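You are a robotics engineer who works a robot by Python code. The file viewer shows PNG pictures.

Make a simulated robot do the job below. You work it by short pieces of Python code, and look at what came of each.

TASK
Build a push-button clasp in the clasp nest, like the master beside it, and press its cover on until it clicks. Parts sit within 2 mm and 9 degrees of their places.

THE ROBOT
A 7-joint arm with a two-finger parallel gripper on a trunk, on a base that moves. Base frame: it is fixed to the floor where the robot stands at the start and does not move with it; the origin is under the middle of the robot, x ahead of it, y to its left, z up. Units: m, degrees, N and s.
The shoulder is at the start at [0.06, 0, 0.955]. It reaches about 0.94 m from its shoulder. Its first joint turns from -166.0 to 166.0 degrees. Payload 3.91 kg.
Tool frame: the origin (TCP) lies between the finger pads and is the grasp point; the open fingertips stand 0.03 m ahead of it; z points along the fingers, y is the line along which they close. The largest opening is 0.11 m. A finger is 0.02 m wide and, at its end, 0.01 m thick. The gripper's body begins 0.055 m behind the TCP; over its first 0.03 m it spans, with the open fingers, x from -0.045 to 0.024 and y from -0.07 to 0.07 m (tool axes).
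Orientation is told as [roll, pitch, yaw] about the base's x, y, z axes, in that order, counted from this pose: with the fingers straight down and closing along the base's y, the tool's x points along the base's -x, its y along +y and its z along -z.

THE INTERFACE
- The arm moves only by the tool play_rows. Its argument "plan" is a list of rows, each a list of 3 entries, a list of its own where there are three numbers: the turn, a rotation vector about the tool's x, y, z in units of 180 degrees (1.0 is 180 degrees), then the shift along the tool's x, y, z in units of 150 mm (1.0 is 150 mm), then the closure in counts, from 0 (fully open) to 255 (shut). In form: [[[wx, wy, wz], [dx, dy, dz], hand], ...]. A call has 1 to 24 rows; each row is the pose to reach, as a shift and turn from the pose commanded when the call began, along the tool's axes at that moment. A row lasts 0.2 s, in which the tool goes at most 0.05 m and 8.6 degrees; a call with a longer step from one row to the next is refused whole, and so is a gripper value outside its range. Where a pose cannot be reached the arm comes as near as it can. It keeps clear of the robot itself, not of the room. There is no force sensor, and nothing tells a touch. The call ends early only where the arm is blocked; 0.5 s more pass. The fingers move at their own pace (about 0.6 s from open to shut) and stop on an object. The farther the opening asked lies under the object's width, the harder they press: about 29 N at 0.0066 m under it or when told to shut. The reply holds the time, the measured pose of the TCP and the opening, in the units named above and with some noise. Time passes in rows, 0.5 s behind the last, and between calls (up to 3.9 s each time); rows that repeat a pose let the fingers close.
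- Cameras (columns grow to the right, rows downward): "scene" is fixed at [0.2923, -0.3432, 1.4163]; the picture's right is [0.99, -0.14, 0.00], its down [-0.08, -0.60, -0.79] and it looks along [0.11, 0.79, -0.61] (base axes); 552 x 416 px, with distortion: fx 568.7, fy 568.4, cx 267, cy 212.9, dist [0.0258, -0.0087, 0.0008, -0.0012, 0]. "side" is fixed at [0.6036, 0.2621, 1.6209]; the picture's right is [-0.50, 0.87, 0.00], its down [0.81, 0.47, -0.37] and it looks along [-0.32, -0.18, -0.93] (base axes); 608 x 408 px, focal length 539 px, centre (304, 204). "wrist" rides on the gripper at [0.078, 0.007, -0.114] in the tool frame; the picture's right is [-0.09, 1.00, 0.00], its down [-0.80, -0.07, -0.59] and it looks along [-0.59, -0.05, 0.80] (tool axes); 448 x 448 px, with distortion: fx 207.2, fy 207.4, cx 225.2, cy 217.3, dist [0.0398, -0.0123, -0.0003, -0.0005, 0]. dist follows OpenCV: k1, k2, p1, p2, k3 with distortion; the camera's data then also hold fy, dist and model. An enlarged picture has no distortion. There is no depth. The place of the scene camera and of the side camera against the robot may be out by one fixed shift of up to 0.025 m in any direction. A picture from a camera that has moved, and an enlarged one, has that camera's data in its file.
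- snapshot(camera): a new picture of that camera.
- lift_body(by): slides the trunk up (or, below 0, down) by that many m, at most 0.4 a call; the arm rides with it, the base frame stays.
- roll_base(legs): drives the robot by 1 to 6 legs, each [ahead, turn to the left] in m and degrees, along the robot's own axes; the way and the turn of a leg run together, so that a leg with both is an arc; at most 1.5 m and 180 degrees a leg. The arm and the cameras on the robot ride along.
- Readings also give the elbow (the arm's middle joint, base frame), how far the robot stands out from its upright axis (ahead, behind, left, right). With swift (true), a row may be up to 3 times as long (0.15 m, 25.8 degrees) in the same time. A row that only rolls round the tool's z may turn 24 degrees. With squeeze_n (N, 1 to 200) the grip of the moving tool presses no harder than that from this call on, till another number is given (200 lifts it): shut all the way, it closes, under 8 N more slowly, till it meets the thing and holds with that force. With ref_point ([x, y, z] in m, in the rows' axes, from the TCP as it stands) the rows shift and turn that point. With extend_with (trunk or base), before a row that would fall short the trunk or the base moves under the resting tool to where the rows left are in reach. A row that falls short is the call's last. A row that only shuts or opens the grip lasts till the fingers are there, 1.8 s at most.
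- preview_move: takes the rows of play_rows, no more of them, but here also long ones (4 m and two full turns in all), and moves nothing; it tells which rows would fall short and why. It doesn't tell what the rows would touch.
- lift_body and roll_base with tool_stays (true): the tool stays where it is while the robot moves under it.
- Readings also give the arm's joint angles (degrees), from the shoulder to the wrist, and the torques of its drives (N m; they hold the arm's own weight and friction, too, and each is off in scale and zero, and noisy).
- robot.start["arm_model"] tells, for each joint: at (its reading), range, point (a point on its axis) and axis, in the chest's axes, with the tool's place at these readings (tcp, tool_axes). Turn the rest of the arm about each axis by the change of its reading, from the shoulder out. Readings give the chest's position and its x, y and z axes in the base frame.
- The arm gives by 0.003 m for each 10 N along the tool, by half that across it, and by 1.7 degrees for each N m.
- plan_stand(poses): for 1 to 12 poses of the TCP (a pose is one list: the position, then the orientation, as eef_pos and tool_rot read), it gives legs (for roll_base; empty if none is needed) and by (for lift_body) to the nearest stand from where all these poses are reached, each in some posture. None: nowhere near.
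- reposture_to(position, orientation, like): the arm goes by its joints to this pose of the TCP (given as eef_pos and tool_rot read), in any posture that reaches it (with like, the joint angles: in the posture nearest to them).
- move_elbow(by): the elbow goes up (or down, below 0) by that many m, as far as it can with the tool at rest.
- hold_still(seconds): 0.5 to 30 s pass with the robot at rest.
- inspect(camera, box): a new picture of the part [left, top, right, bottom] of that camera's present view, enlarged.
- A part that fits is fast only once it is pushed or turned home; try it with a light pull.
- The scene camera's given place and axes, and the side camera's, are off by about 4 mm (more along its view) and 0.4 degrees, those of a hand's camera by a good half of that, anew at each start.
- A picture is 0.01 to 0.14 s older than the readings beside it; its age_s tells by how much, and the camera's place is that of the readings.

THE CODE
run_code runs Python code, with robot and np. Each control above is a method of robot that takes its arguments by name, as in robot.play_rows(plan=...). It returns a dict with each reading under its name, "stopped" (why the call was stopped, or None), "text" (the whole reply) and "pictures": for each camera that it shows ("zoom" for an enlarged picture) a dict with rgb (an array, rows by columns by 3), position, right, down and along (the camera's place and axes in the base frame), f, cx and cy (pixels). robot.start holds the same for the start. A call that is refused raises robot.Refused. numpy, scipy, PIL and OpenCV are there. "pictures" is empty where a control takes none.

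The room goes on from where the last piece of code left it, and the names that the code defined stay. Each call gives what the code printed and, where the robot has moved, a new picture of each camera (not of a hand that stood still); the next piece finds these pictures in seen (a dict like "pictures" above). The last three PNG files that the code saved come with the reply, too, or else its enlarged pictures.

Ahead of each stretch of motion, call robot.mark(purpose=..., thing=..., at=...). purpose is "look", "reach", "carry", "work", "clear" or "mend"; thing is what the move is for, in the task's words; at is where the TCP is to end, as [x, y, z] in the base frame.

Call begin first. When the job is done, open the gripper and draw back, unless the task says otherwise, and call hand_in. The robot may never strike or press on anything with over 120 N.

Request:
begin()

```text
The code runs in /workdir/runs/start0.
time_s: 0.0
eef_pos: [0.221, 0.3475, 1.092]
tool_rot: [0.0, 0.1, 0.0]
gripper_width: 0.1102
joint angles: [-30.9, -0.8, 33.9, 103.2, 0.5, 77.5, 64.7]
joint torques: [0.85, -6.96, 0.52, -8.72, 0.08, -0.08, 0.01]
elbow: [0.0711, 0.0305, 1.3362]
trunk travel left (down, up): [-0.4, 0.21]
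robot x, y, heading: [-0.0005, -0.0006, -0.1]
stands out: [0.272, 0.25, 0.418, 0.258]
chest position: [-0.0003, -0.0001, 0.9554]
chest axes: [[1.0, 0.0, 0.0], [0.0, 1.0, -0.0002], [0.0, 0.0002, 1.0]]
at 0 s; pictures: scene, wrist, side
```

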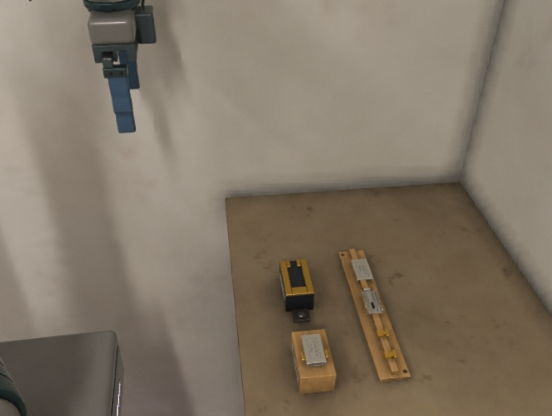

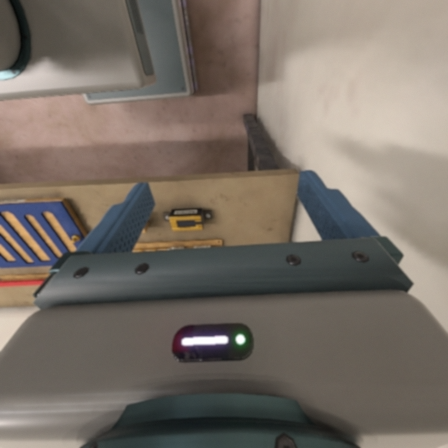

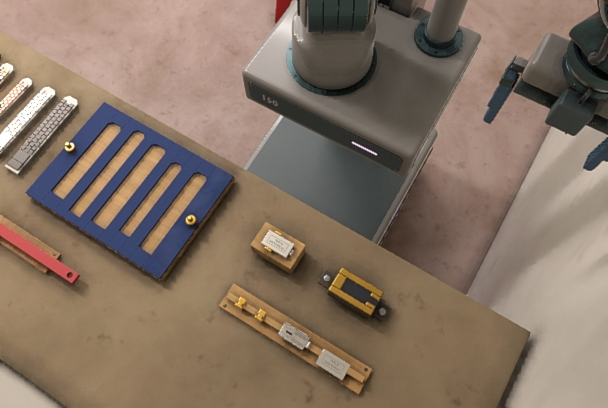

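```python
from PIL import Image
import json
print({k:v for k,v in robot.start.items() if k not in ('pictures',)})
for c,p in robot.start['pictures'].items():
    print(c,{k:v for k,v in p.items() if k!='rgb'})
def save(p,n): Image.fromarray(np.asarray(p['rgb']).astype(np.uint8)).save(n)
r=robot.inspect(camera='side',box=[210,210,410,400]); save(r['pictures']['zoom'],'a.png'); print(r['text']); print({k:v for k,v in r['pictures']['zoom'].items() if k!='rgb'}, r['pictures']['zoom']['rgb'].shape)
r=robot.inspect(camera='scene',box=[260,240,430,400]); save(r['pictures']['zoom'],'b.png')
```

```text
{'stopped': None, 'text': 'time_s: 0.0\neef_pos: [0.221, 0.3475, 1.092]\ntool_rot: [0.0, 0.1, 0.0]\ngripper_width: 0.1102\njoint angles: [-30.9, -0.8, 33.9, 103.2, 0.5, 77.5, 64.7]\njoint torques: [0.85, -6.96, 0.52, -8.72, 0.08, -0.08, 0.01]\nelbow: [0.0711, 0.0305, 1.3362]\ntrunk travel left (down, up): [-0.4, 0.21]\nrobot x, y, heading: [-0.0005, -0.0006, -0.1]\nstands out: [0.272, 0.25, 0.418, 0.258]\nchest position: [-0.0003, -0.0001, 0.9554]\nchest axes: [[1.0, 0.0, 0.0], [0.0, 1.0, -0.0002], [0.0, 0.0002, 1.0]]', 'time_s': 0.0, 'eef_pos': [0.221, 0.3475, 1.092], 'tool_rot': [0.0, 0.1, 0.0], 'gripper_width': 0.1102, 'joint angles': [-30.9, -0.8, 33.9, 103.2, 0.5, 77.5, 64.7], 'joint torques': [0.85, -6.96, 0.52, -8.72, 0.08, -0.08, 0.01], 'elbow': [0.0711, 0.0305, 1.3362], 'trunk travel left (down, up)': [-0.4, 0.21], 'robot x, y, heading': [-0.0005, -0.0006, -0.1], 'stands out': [0.272, 0.25, 0.418, 0.258], 'chest position': [-0.0003, -0.0001, 0.9554], 'chest axes': [[1.0, 0.0, 0.0], [0.0, 1.0, -0.0002], [0.0, 0.0002, 1.0]], 'arm_model': {'at': [-30.93, -0.84, 33.86, 103.24, 0.48, 77.46, 64.68], 'range': [[-164.0, 164.0], [-84.0, 118.0], [-147.0, 147.0], [2.0, 147.0], [-164.0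, 164.0], [-115.0, 115.0], [-172.0, 172.0]], 'point': [[0.06, -0.0001, -0.1599], [0.06, -0.0002, 0.0001], [0.0586, -0.001, 0.114], [0.0713, 0.0311, 0.3805], [0.1213, 0.1375, 0.3931], [0.2207, 0.3475, 0.3415], [0.2207, 0.3475, 0.2715]], 'axis': [[0.0, 0.0002, -1.0], [-0.5139, 0.8578, 0.0001], [-0.0126, -0.0077, 0.9999], [-0.9046, 0.4261, -0.0081], [0.4176, 0.8824, -0.2169], [-0.9039, 0.4277, 0.0], [0.0001, 0.0002, -1.0]], 'slides': [False, False, False, False, False, False, False], 'tcp': [0.2207, 0.3475, 0.1365], 'tool_axes': [[-1.0, 0.0, -0.0001], [0.0, 1.0, 0.0002], [0.0001, 0.0002, -1.0]]}}
scene {'position': array([ 0.2923, -0.3432,  1.4163]), 'right': array([ 0.9902, -0.1398,  0.    ]), 'down': array([-0.0848, -0.6008, -0.7949]), 'along': array([ 0.1111,  0.7871, -0.6067]), 'f': 568.7, 'cx': 267.0, 'cy': 212.9, 'fy': 568.4, 'dist': array([ 0.0258, -0.0087,  0.0008, -0.0012,  0.    ]), 'model': 'radial', 'age_s': 0.02}
wrist {'position': array([0.1435, 0.3546, 1.2058]), 'right': array([8.750e-02, 9.961e-01, 7.000e-04]), 'down': array([ 0.8007, -0.0707,  0.5949]), 'along': array([ 0.5926, -0.0515, -0.8039]), 'f': 207.2, 'cx': 225.2, 'cy': 217.3, 'fy': 207.4, 'dist': array([ 0.0398, -0.0123, -0.0003, -0.0005,  0.    ]), 'model': 'radial', 'age_s': 0.045}
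side {'position': array([0.6036, 0.2621, 1.6209]), 'right': array([-0.5007,  0.8656,  0.    ]), 'down': array([ 0.8052,  0.4658, -0.367 ]), 'along': array([-0.3177, -0.1838, -0.9302]), 'f': 539.1, 'cx': 304.0, 'cy': 204.0, 'age_s': 0.027}
2.15 times; it has an f, cx and cy of its own
{'position': array([0.6036, 0.2621, 1.6209]), 'right': array([-0.5007,  0.8656,  0.    ]), 'down': array([ 0.8052,  0.4658, -0.367 ]), 'along': array([-0.3177, -0.1838, -0.9302]), 'f': 1157.7, 'cx': 291.1, 'cy': -12.9, 'age_s': 0.027} (408, 608, 3)
at 0 s; pictures: a.png, b.png
```

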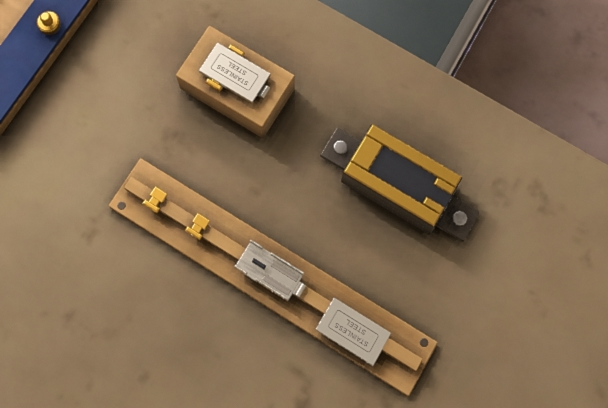

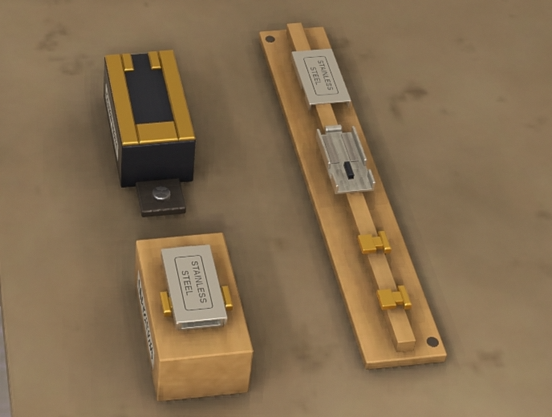

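```python
Z={}
def zoom(cam,box,name,scale=2):
    r=robot.inspect(camera=cam,box=box); p=r['pictures']['zoom']; Z[name]=p
    im=Image.fromarray(np.asarray(p['rgb']).astype(np.uint8)); im=im.resize((im.width*scale,im.height*scale),Image.LANCZOS); im.save(name+'.png'); print(name,r['text'],p['f'],p['cx'],p['cy'],p['rgb'].shape)
    return p
zoom('side',[248,218,312,278],'s_master')
zoom('side',[314,260,396,324],'s_nest')
zoom('side',[225,290,315,355],'s_parts')
```

```text
s_master 6.80 times; it has an f, cx and cy of its own 3665.9 467.2 -95.2 (408, 608, 3)
s_nest 6.38 times; it has an f, cx and cy of its own 3436.8 -21.1 -357.0 (408, 608, 3)
s_parts 6.28 times; it has an f, cx and cy of its own 3383.9 517.4 -539.8 (408, 608, 3)
at 0 s; pictures: s_master.png, s_nest.png, s_parts.png
```

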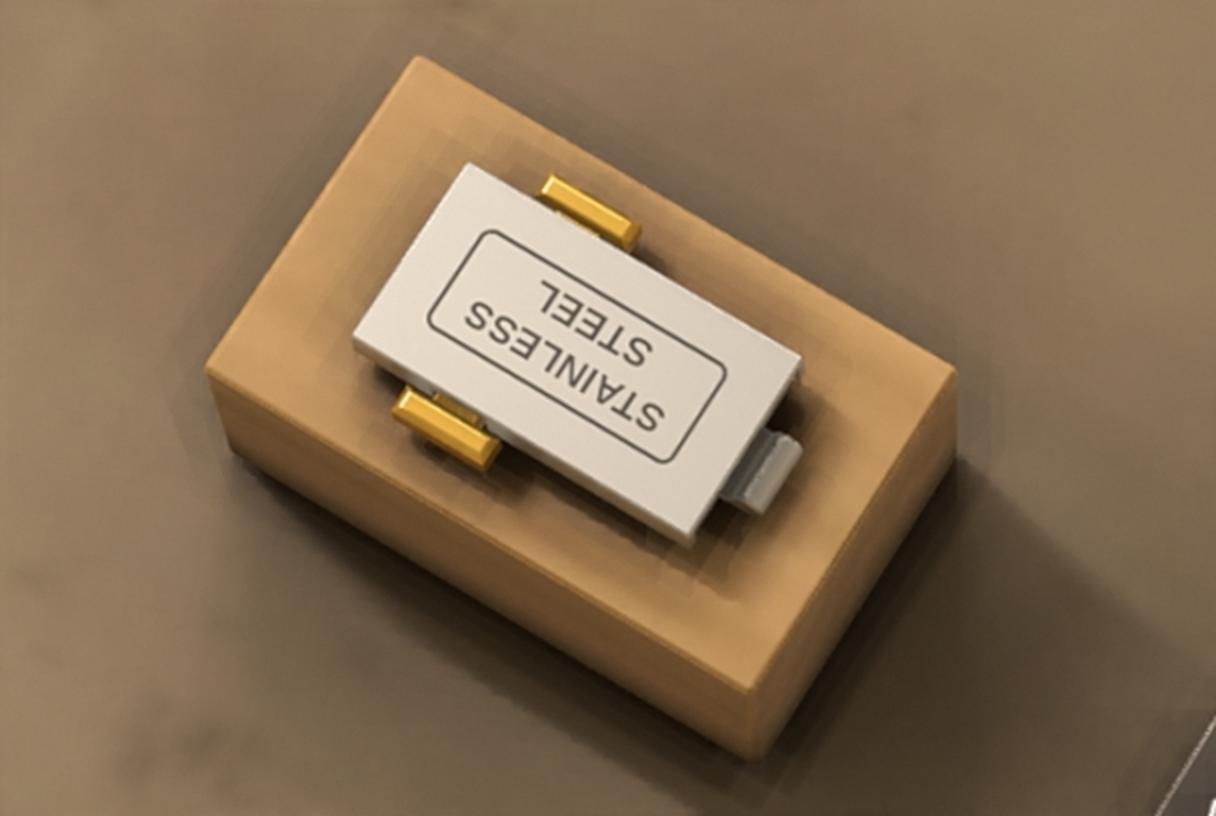

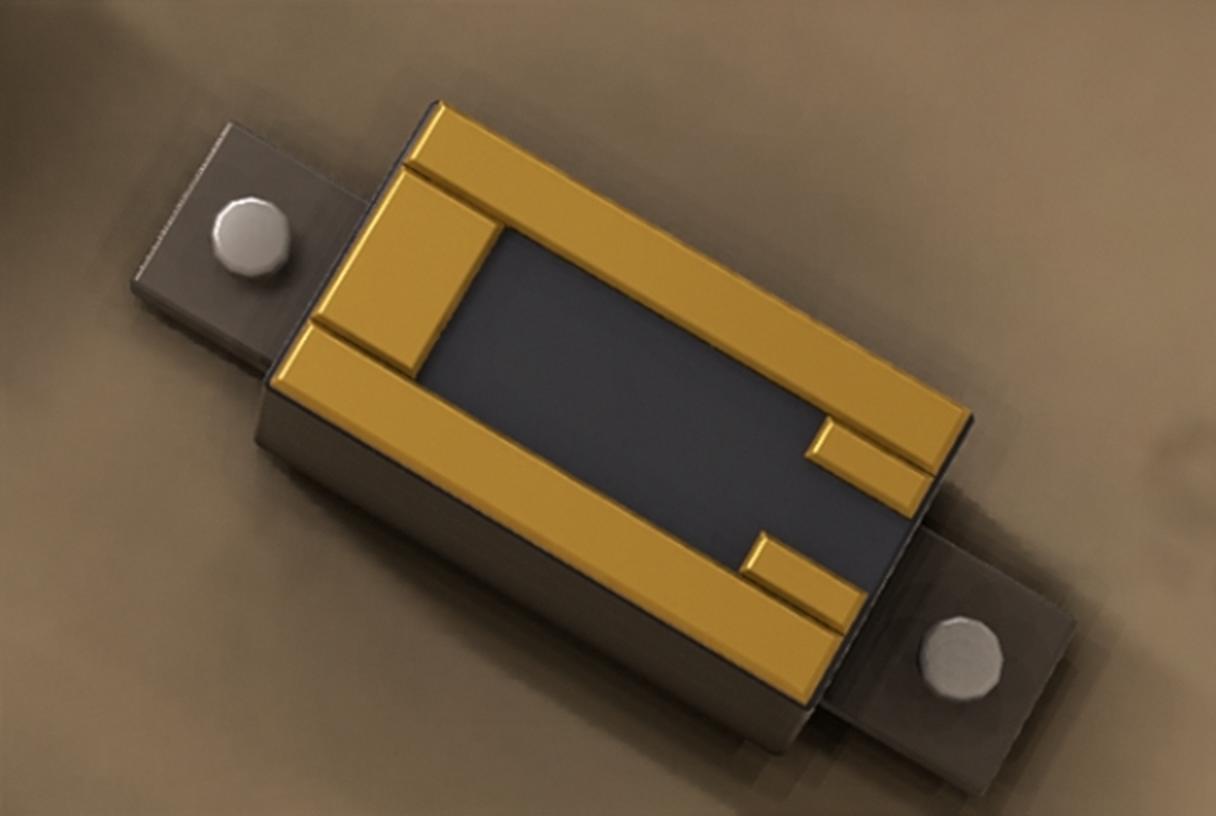

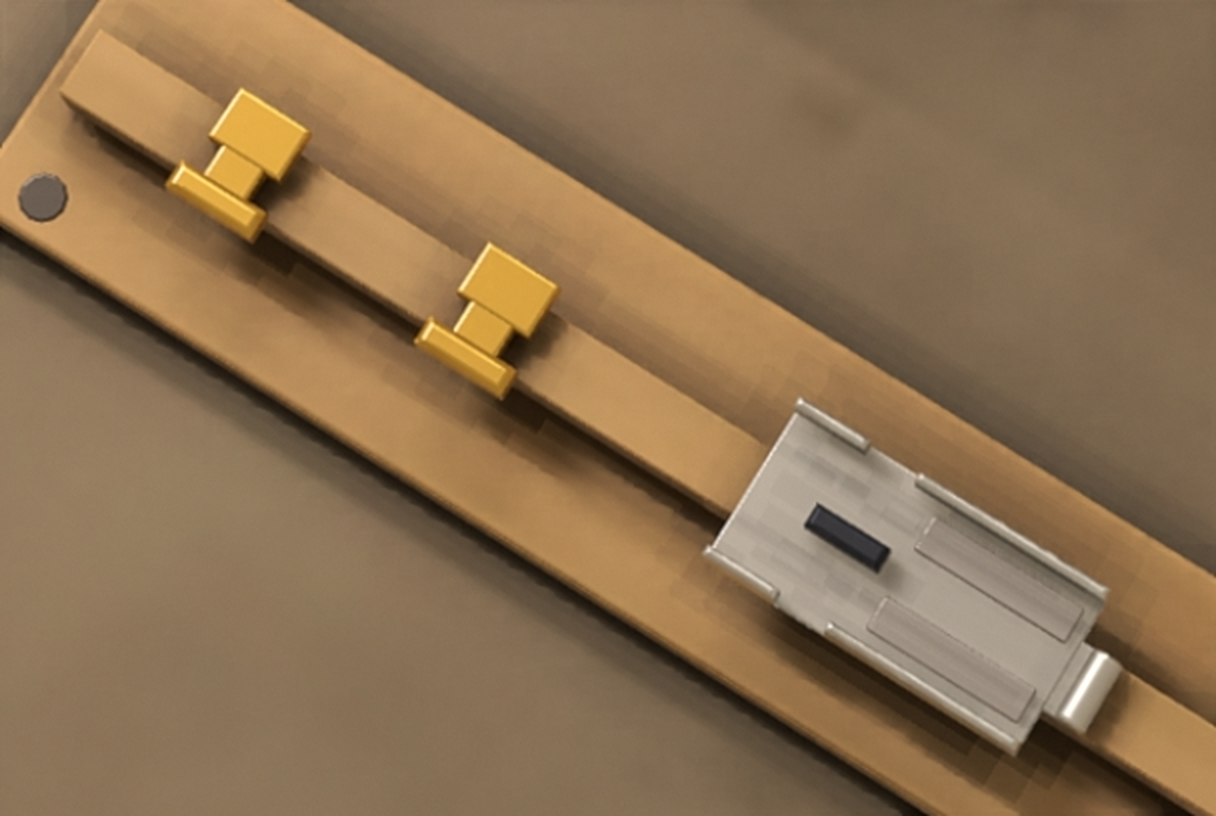

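```python
zoom('scene',[280,322,350,396],'c_master')
zoom('scene',[265,252,335,328],'c_nest')
zoom('scene',[345,283,415,366],'c_parts')
```

```text
c_master 5.67 times; it has an f, cx and cy of its own 3223.5 3.9 -617.7 (417, 552, 3)
c_nest 5.50 times; it has an f, cx and cy of its own 3125.1 94.6 -214.9 (417, 552, 3)
c_parts 5.04 times; it has an f, cx and cy of its own 2865.7 -292.8 -352.6 (417, 552, 3)
at 0 s; pictures: c_master.png, c_nest.png, c_parts.png
```

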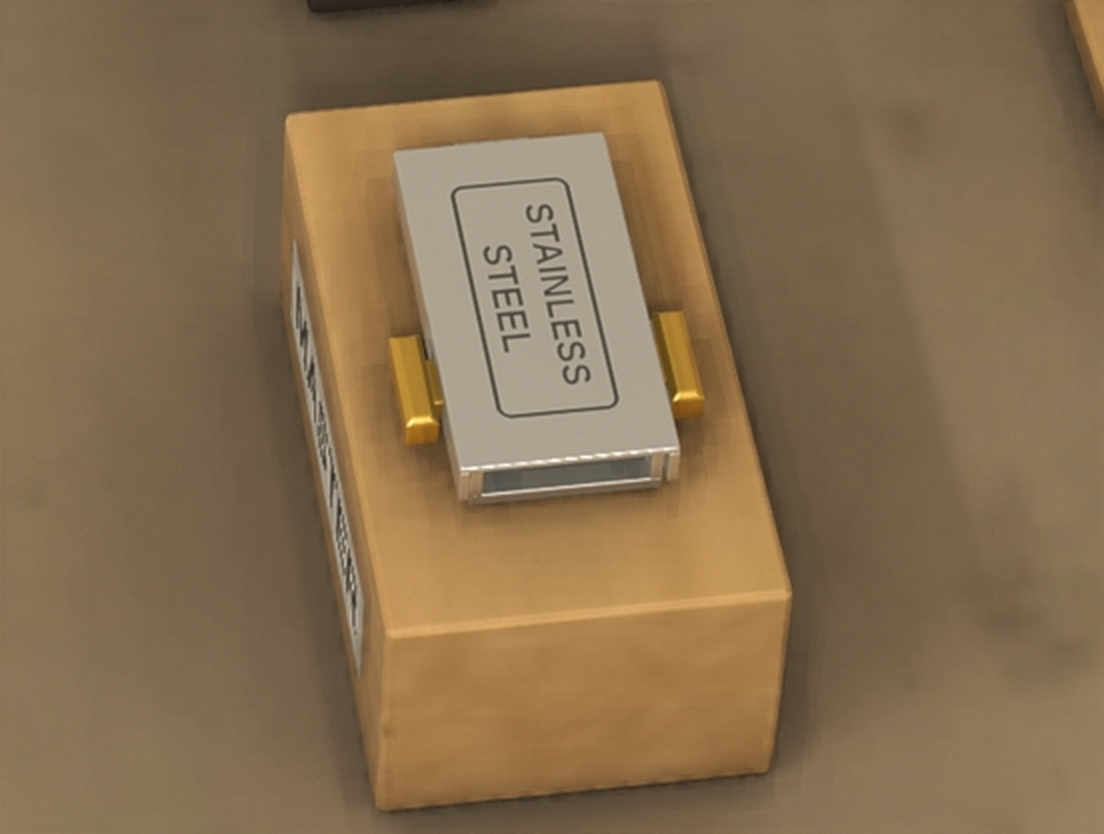

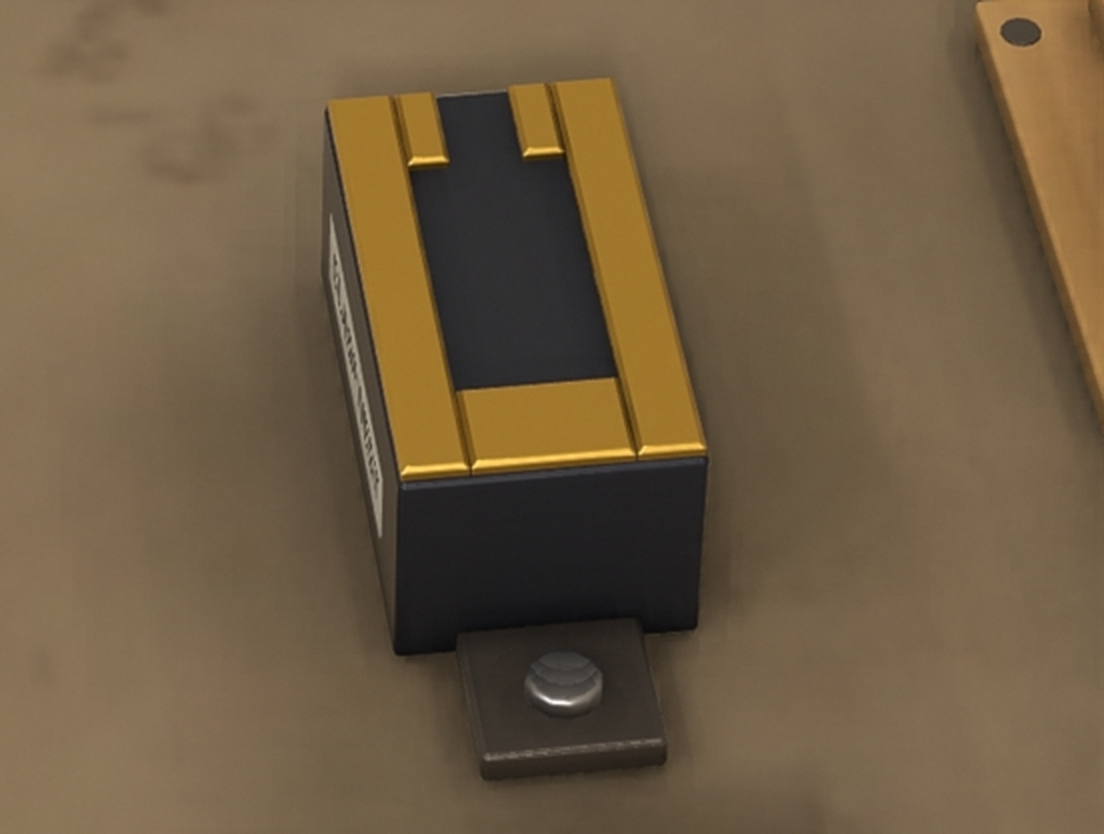

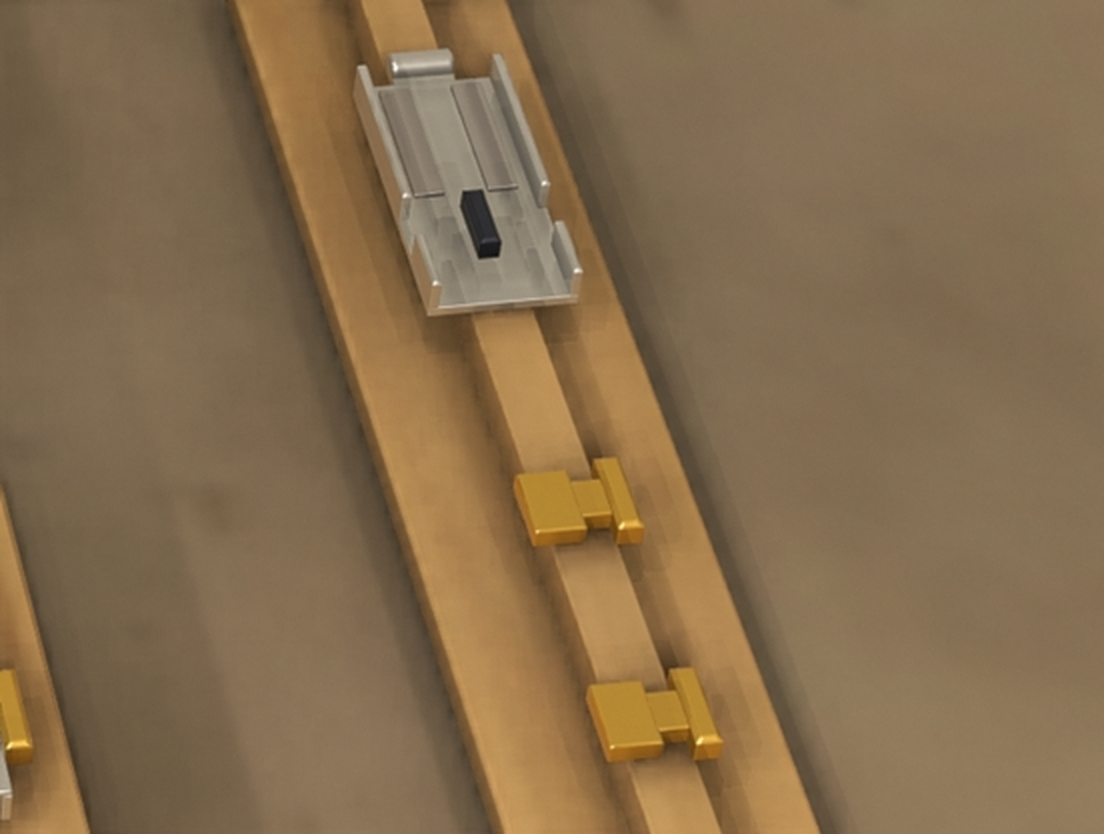

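```python
zoom('side',[300,338,376,398],'s_cover')
zoom('scene',[335,245,395,300],'c_cover')
zoom('scene',[352,284,392,320],'c_body')
```

```text
s_cover 6.80 times; it has an f, cx and cy of its own 3665.9 72.8 -911.2 (408, 608, 3)
c_cover 7.59 times; it has an f, cx and cy of its own 4315.8 -467.4 -243.3 (417, 552, 3)
c_body 11.61 times; it has an f, cx and cy of its own 6603.0 -942.1 -824.9 (417, 552, 3)
at 0 s; pictures: s_cover.png, c_cover.png, c_body.png
```

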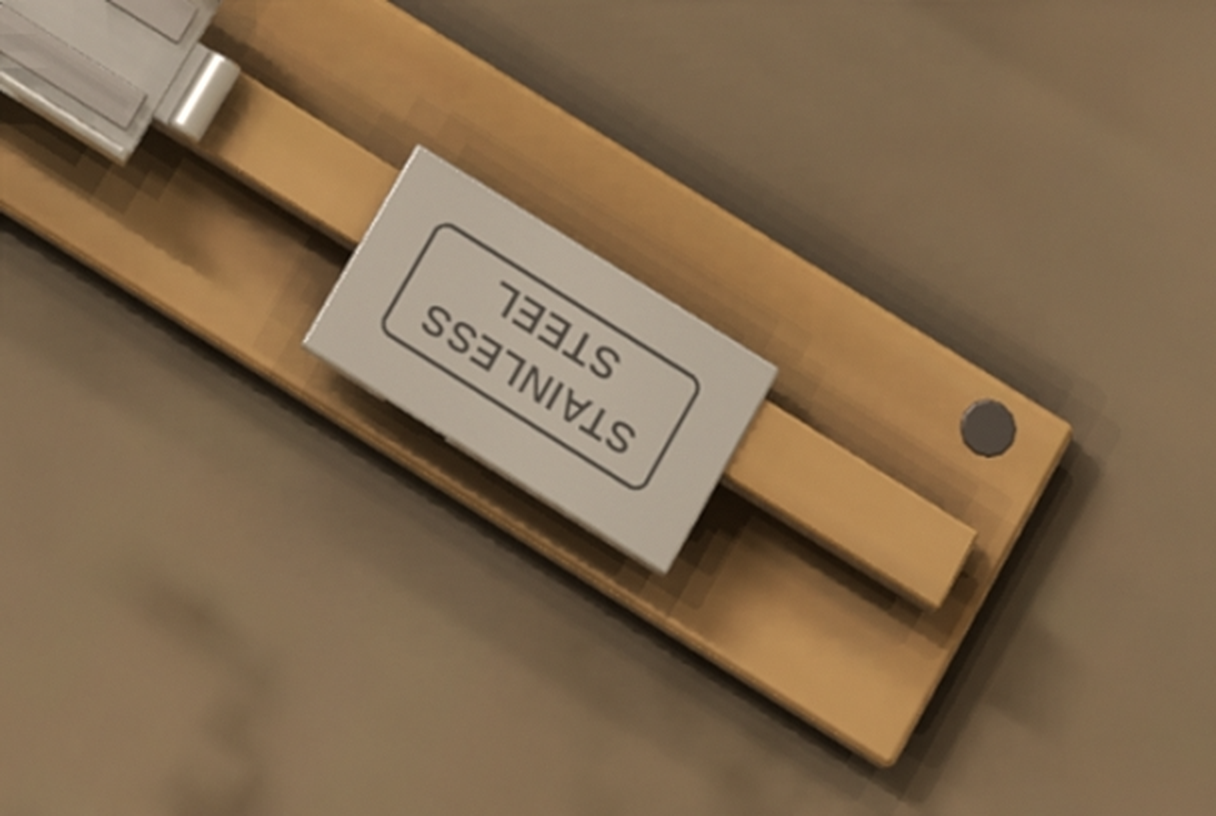

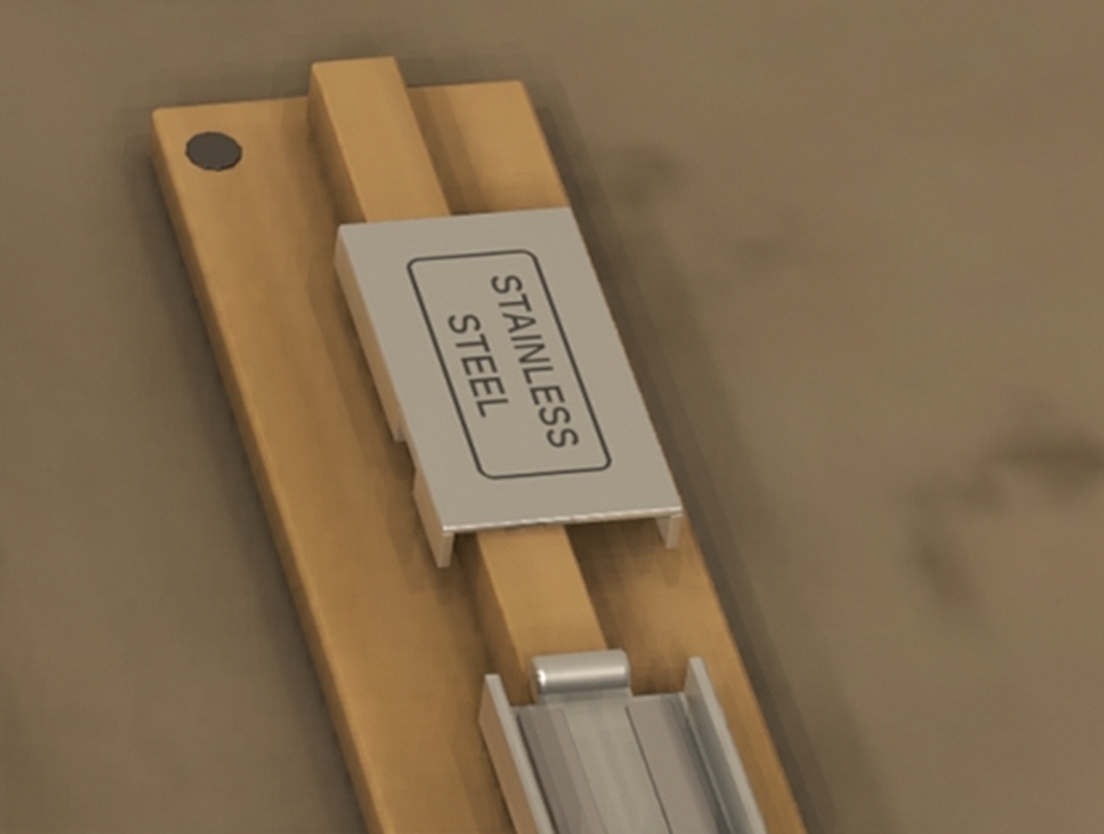

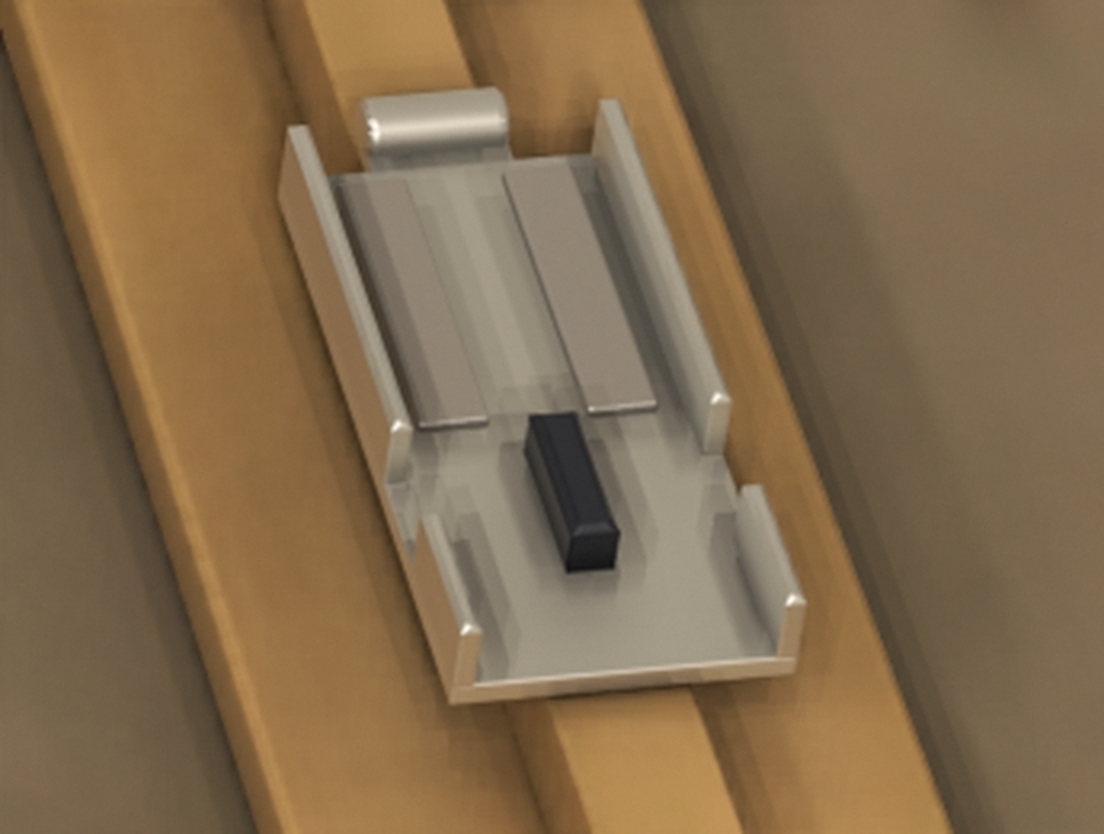

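```python
np.set_printoptions(precision=4,suppress=True,linewidth=160)
def ray(p,u,v,s=2):
    u=(u+0.5)/s-0.5; v=(v+0.5)/s-0.5
    d=np.array(p['along'])+np.array(p['right'])*(u-p['cx'])/p['f']+np.array(p['down'])*(v-p['cy'])/p.get('fy',p['f'])
    return np.array(p['position']),d/np.linalg.norm(d)
def tri(rays):
    A=np.zeros((3,3));b=np.zeros(3)
    for o,d in rays:
        M=np.eye(3)-np.outer(d,d);A+=M;b+=M@o
    x=np.linalg.solve(A,b)
    return x,[np.linalg.norm((np.eye(3)-np.outer(d,d))@(x-o)) for o,d in rays]
pairs={
'n--':('s_nest',440,101,'c_nest',400,474),'n+-':('s_nest',272,385,'c_nest',706,452),'n++':('s_nest',808,703,'c_nest',610,78),'n-+':('s_nest',970,413,'c_nest',329,101),
'm--':('s_master',470,162,'c_master',461,468),'m+-':('s_master',353,336,'c_master',680,447),'m++':('s_master',690,535,'c_master',603,132),'m-+':('s_master',803,357,'c_master',394,151),
'mb--':('s_master',417,55,'c_master',387,636),'mb+-':('s_master',206,370,'c_master',791,593),'mb++':('s_master',752,692,'c_master',660,80),'mb-+':('s_master',957,370,'c_master',287,115),
'mbf+-':('s_master',232,450,'c_master',772,770),
'c--':('s_cover',418,145,'c_cover',443,528),'c+-':('s_cover',304,342,'c_cover',682,510),'c++':('s_cover',666,573,'c_cover',570,207),'c-+':('s_cover',778,369,'c_cover',339,226),
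'b--':('s_parts',801,402,'c_body',470,628),'b+-':('s_parts',708,550,'c_body',795,599),'b++':('s_parts',1015,745,'c_body',609,101),'b-+':('s_parts',1104,592,'c_body',297,127),
'k1--':('s_parts',241,89,'c_parts',608,748),'k1-+':('s_parts',311,133,'c_parts',588,685),
'k2--':('s_parts',491,243,'c_parts',533,532),'k2-+':('s_parts',559,288,'c_parts',515,474),
'rail-+':('s_cover',976,535,'c_cover',312,63),'rail++':('s_cover',935,605,'c_cover',394,57),
'scr':('s_cover',988,428,'c_cover',214,150),'bolt':('s_nest',251,236,'c_nest',563,677)
}
P={}
for k,(a,u,v,b,u2,v2) in pairs.items():
    x,e=tri([ray(Z[a],u,v),ray(Z[b],u2,v2)]);P[k]=x;print(k,x,np.array(e))
```

```text
n-- [0.3977 0.2081 0.844 ] [0.0006 0.0006]
n+- [0.4368 0.2073 0.8434] [0.0003 0.0003]
n++ [0.4382 0.2771 0.8448] [0.0006 0.0006]
n-+ [0.3997 0.278  0.8446] [0.0006 0.0006]
m-- [0.4022 0.0861 0.8495] [0.0001 0.0001]
m+- [0.426  0.0854 0.8496] [0. 0.]
m++ [0.427  0.1292 0.8501] [0. 0.]
m-+ [0.4033 0.1297 0.8501] [0.0002 0.0002]
mb-- [0.3919 0.0723 0.8407] [0.0002 0.0002]
mb+- [0.4356 0.0714 0.8411] [0. 0.]
mb++ [0.4371 0.1427 0.842 ] [0.0001 0.0001]
mb-+ [0.3937 0.1438 0.8416] [0.0003 0.0003]
mbf+- [0.4356 0.0714 0.8098] [0.0002 0.0002]
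c-- [0.5107 0.2415 0.8266] [0.0001 0.0001]
c+- [0.5343 0.2409 0.8266] [0.0002 0.0002]
c++ [0.5355 0.2845 0.8272] [0.0001 0.0001]
c-+ [0.5117 0.2851 0.8271] [0.0001 0.0001]
b-- [0.5068 0.1747 0.8315] [0.0002 0.0002]
b+- [0.5265 0.1741 0.8317] [0.0002 0.0002]
b++ [0.5276 0.2155 0.8322] [0. 0.]
b-+ [0.5078 0.2158 0.8324] [0.0001 0.0001]
k1-- [0.5078 0.0983 0.8272] [0. 0.]
k1-+ [0.5082 0.1083 0.8274] [0.0001 0.0001]
k2-- [0.5085 0.1335 0.8277] [0.0001 0.0001]
k2-+ [0.509  0.1432 0.828 ] [0. 0.]
rail-+ [0.5158 0.3107 0.8264] [0.0003 0.0003]
rail++ [0.5242 0.3101 0.8267] [0.0001 0.0001]
scr [0.5049 0.3072 0.8188] [0.0002 0.0002]
bolt [0.4168 0.1947 0.8182] [0.0004 0.0004]
at 0 s; pictures: none, as the robot has not moved
```

```python
zoom('scene',[85,55,165,140],'c_f0')
zoom('side',[470,50,608,180],'s_f0')
zoom('wrist',[100,130,360,290],'w_f0')
```

```text
c_f0 4.92 times; it has an f, cx and cy of its own 2795.8 971.5 774.9 (417, 552, 3)
s_f0 3.14 times; it has an f, cx and cy of its own 1692.0 -346.1 483.3 (408, 608, 3)
w_f0 1.75 times; it has an f, cx and cy of its own 361.9 215.7 236.4 (448, 448, 3)
at 0 s; pictures: c_f0.png, s_f0.png, w_f0.png
```

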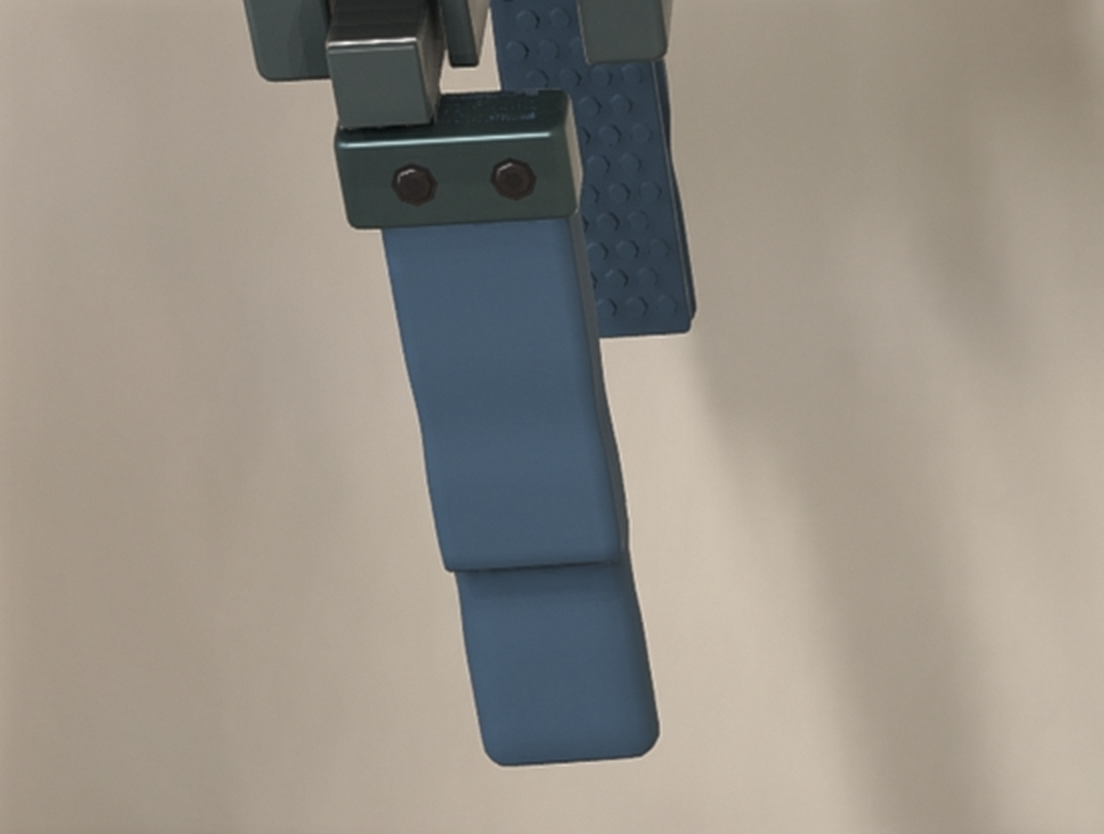

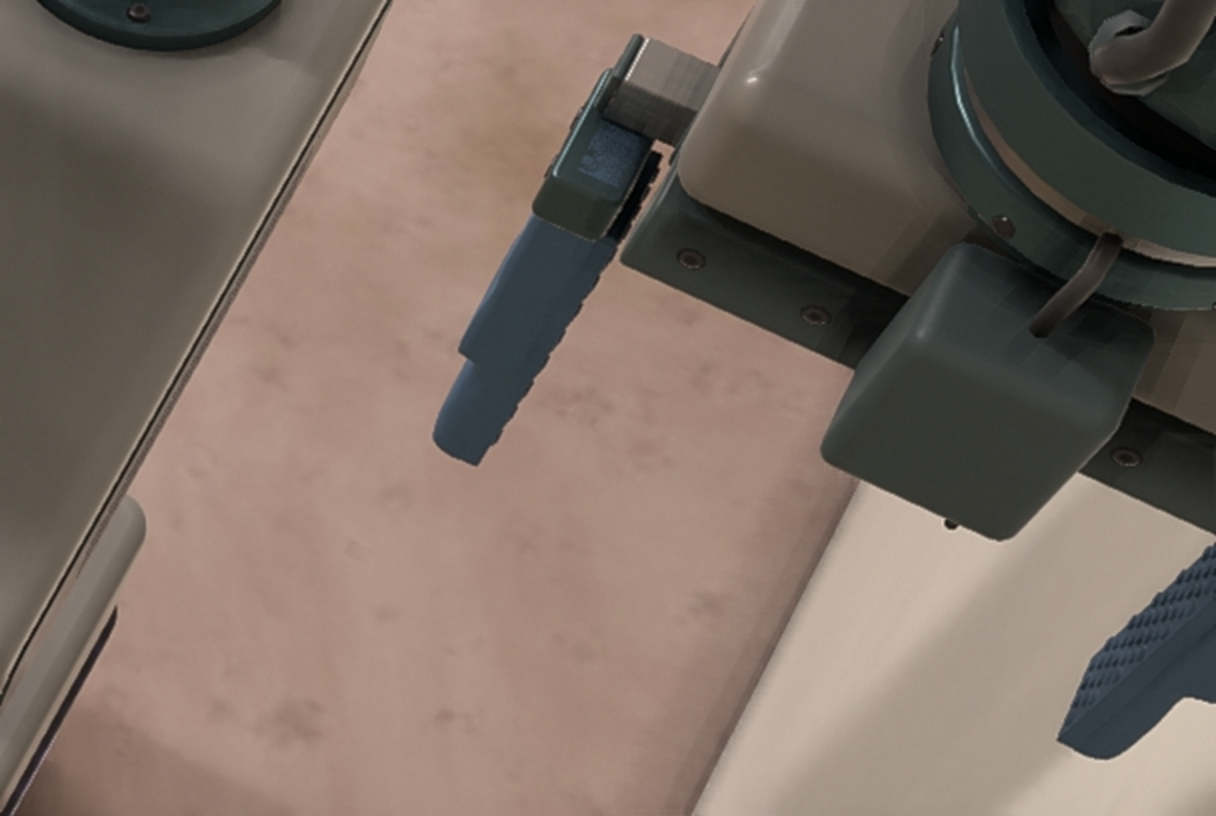

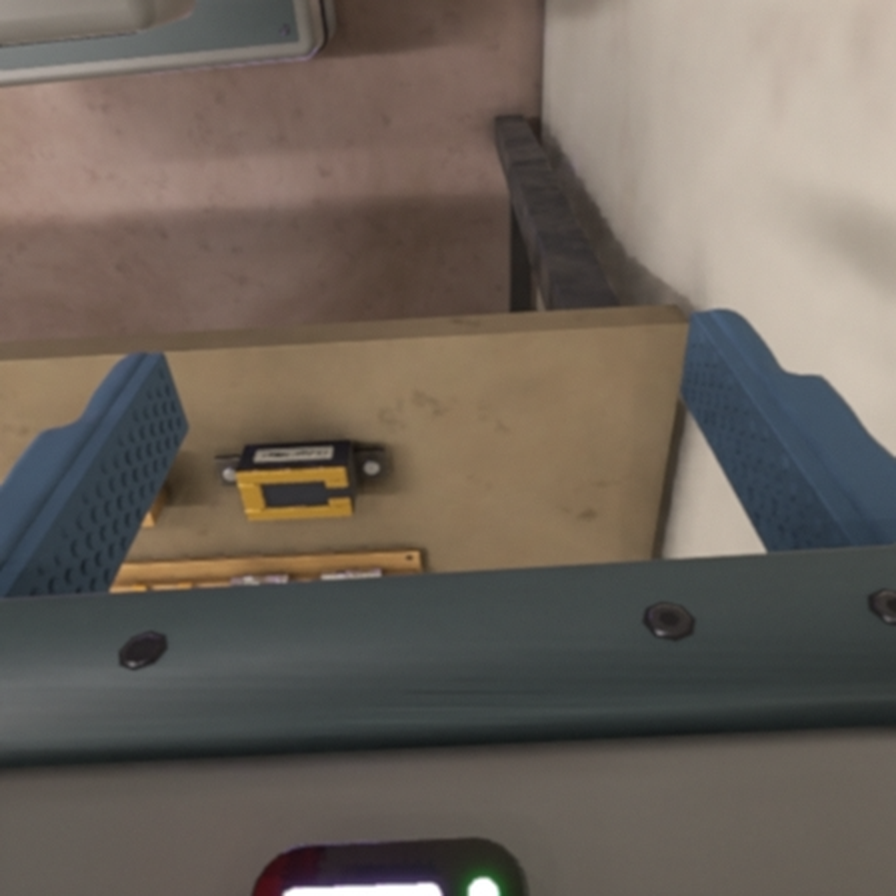

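```python
from scipy.spatial.transform import Rotation as Rot
R0=np.diag([-1.,1,-1])
def Rtool(rpy): return Rot.from_euler('xyz',rpy,degrees=True).as_matrix()@R0
def proj(p,X,s=2):
    X=np.atleast_2d(X)-np.array(p['position'])
    z=X@np.array(p['along']);u=X@np.array(p['right'])/z*p['f']+p['cx'];v=X@np.array(p['down'])/z*p['f']+p['cy']
    return (np.c_[u,v]+0.5)*s-0.5
st=robot.start
Rt=Rtool(st['tool_rot']);T=np.array(st['eef_pos']);w=st['gripper_width']
for sx in(1,-1):
  for sy in (1,-1):
    X=T+Rt@np.array([sx*0.01,sy*w/2,0.03])
    print(sx,sy,X,[proj(Z[n],X)[0].round(0) for n in('c_f0','s_f0','w_f0')])
x,e=tri([ray(Z['c_f0'],690,331),ray(Z['s_f0'],1058,740)]);print(x,e)
x,e=tri([ray(Z['c_f0'],660,745),ray(Z['s_f0'],445,452)]);print(x,e)
# wrist view of nest
for k,uv in {'n--':(236,472),'n+-':(247,520),'n++':(352,515),'n-+':(346,467)}.items():
    print(k,proj(Z['w_f0'],P[k]),uv)
```

```text
1 1 [0.2109 0.4026 1.062 ] [array([640., 425.]), array([1049.,  718.]), array([685., 308.])]
1 -1 [0.2109 0.2924 1.062 ] [array([602., 811.]), array([488., 454.]), array([176., 350.])]
-1 1 [0.2309 0.4026 1.062 ] [array([783., 417.]), array([1011.,  804.]), array([675., 390.])]
-1 -1 [0.2309 0.2924 1.062 ] [array([763., 800.]), array([446., 535.]), array([201., 426.])]
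[0.221  0.403  1.0745] [np.float64(0.0017475342556016805), np.float64(0.001747534255601757)]
[0.2213 0.285  1.0739] [np.float64(0.0014195115625814637), np.float64(0.0014195115625815298)]
n-- [[232.1353 471.0618]] (236, 472)
n+- [[246.1163 518.6596]] (247, 520)
n++ [[352.1957 514.4787]] (352, 515)
n-+ [[344.0028 466.2727]] (346, 467)
at 0 s; pictures: none, as the robot has not moved
```

```python
zoom('side',[230,293,272,325],'s_btn')
zoom('scene',[370,324,404,362],'c_btn')
zoom('side',[274,318,316,354],'s_body')
```

```text
s_btn 12.75 times; it has an f, cx and cy of its own 6873.6 979.8 -1134.8 (408, 608, 3)
c_btn 11.00 times; it has an f, cx and cy of its own 6256.9 -1042.2 -1219.9 (417, 552, 3)
s_body 11.33 times; it has an f, cx and cy of its own 6109.9 406.0 -1292.0 (408, 608, 3)
at 0 s; pictures: s_btn.png, c_btn.png, s_body.png
```

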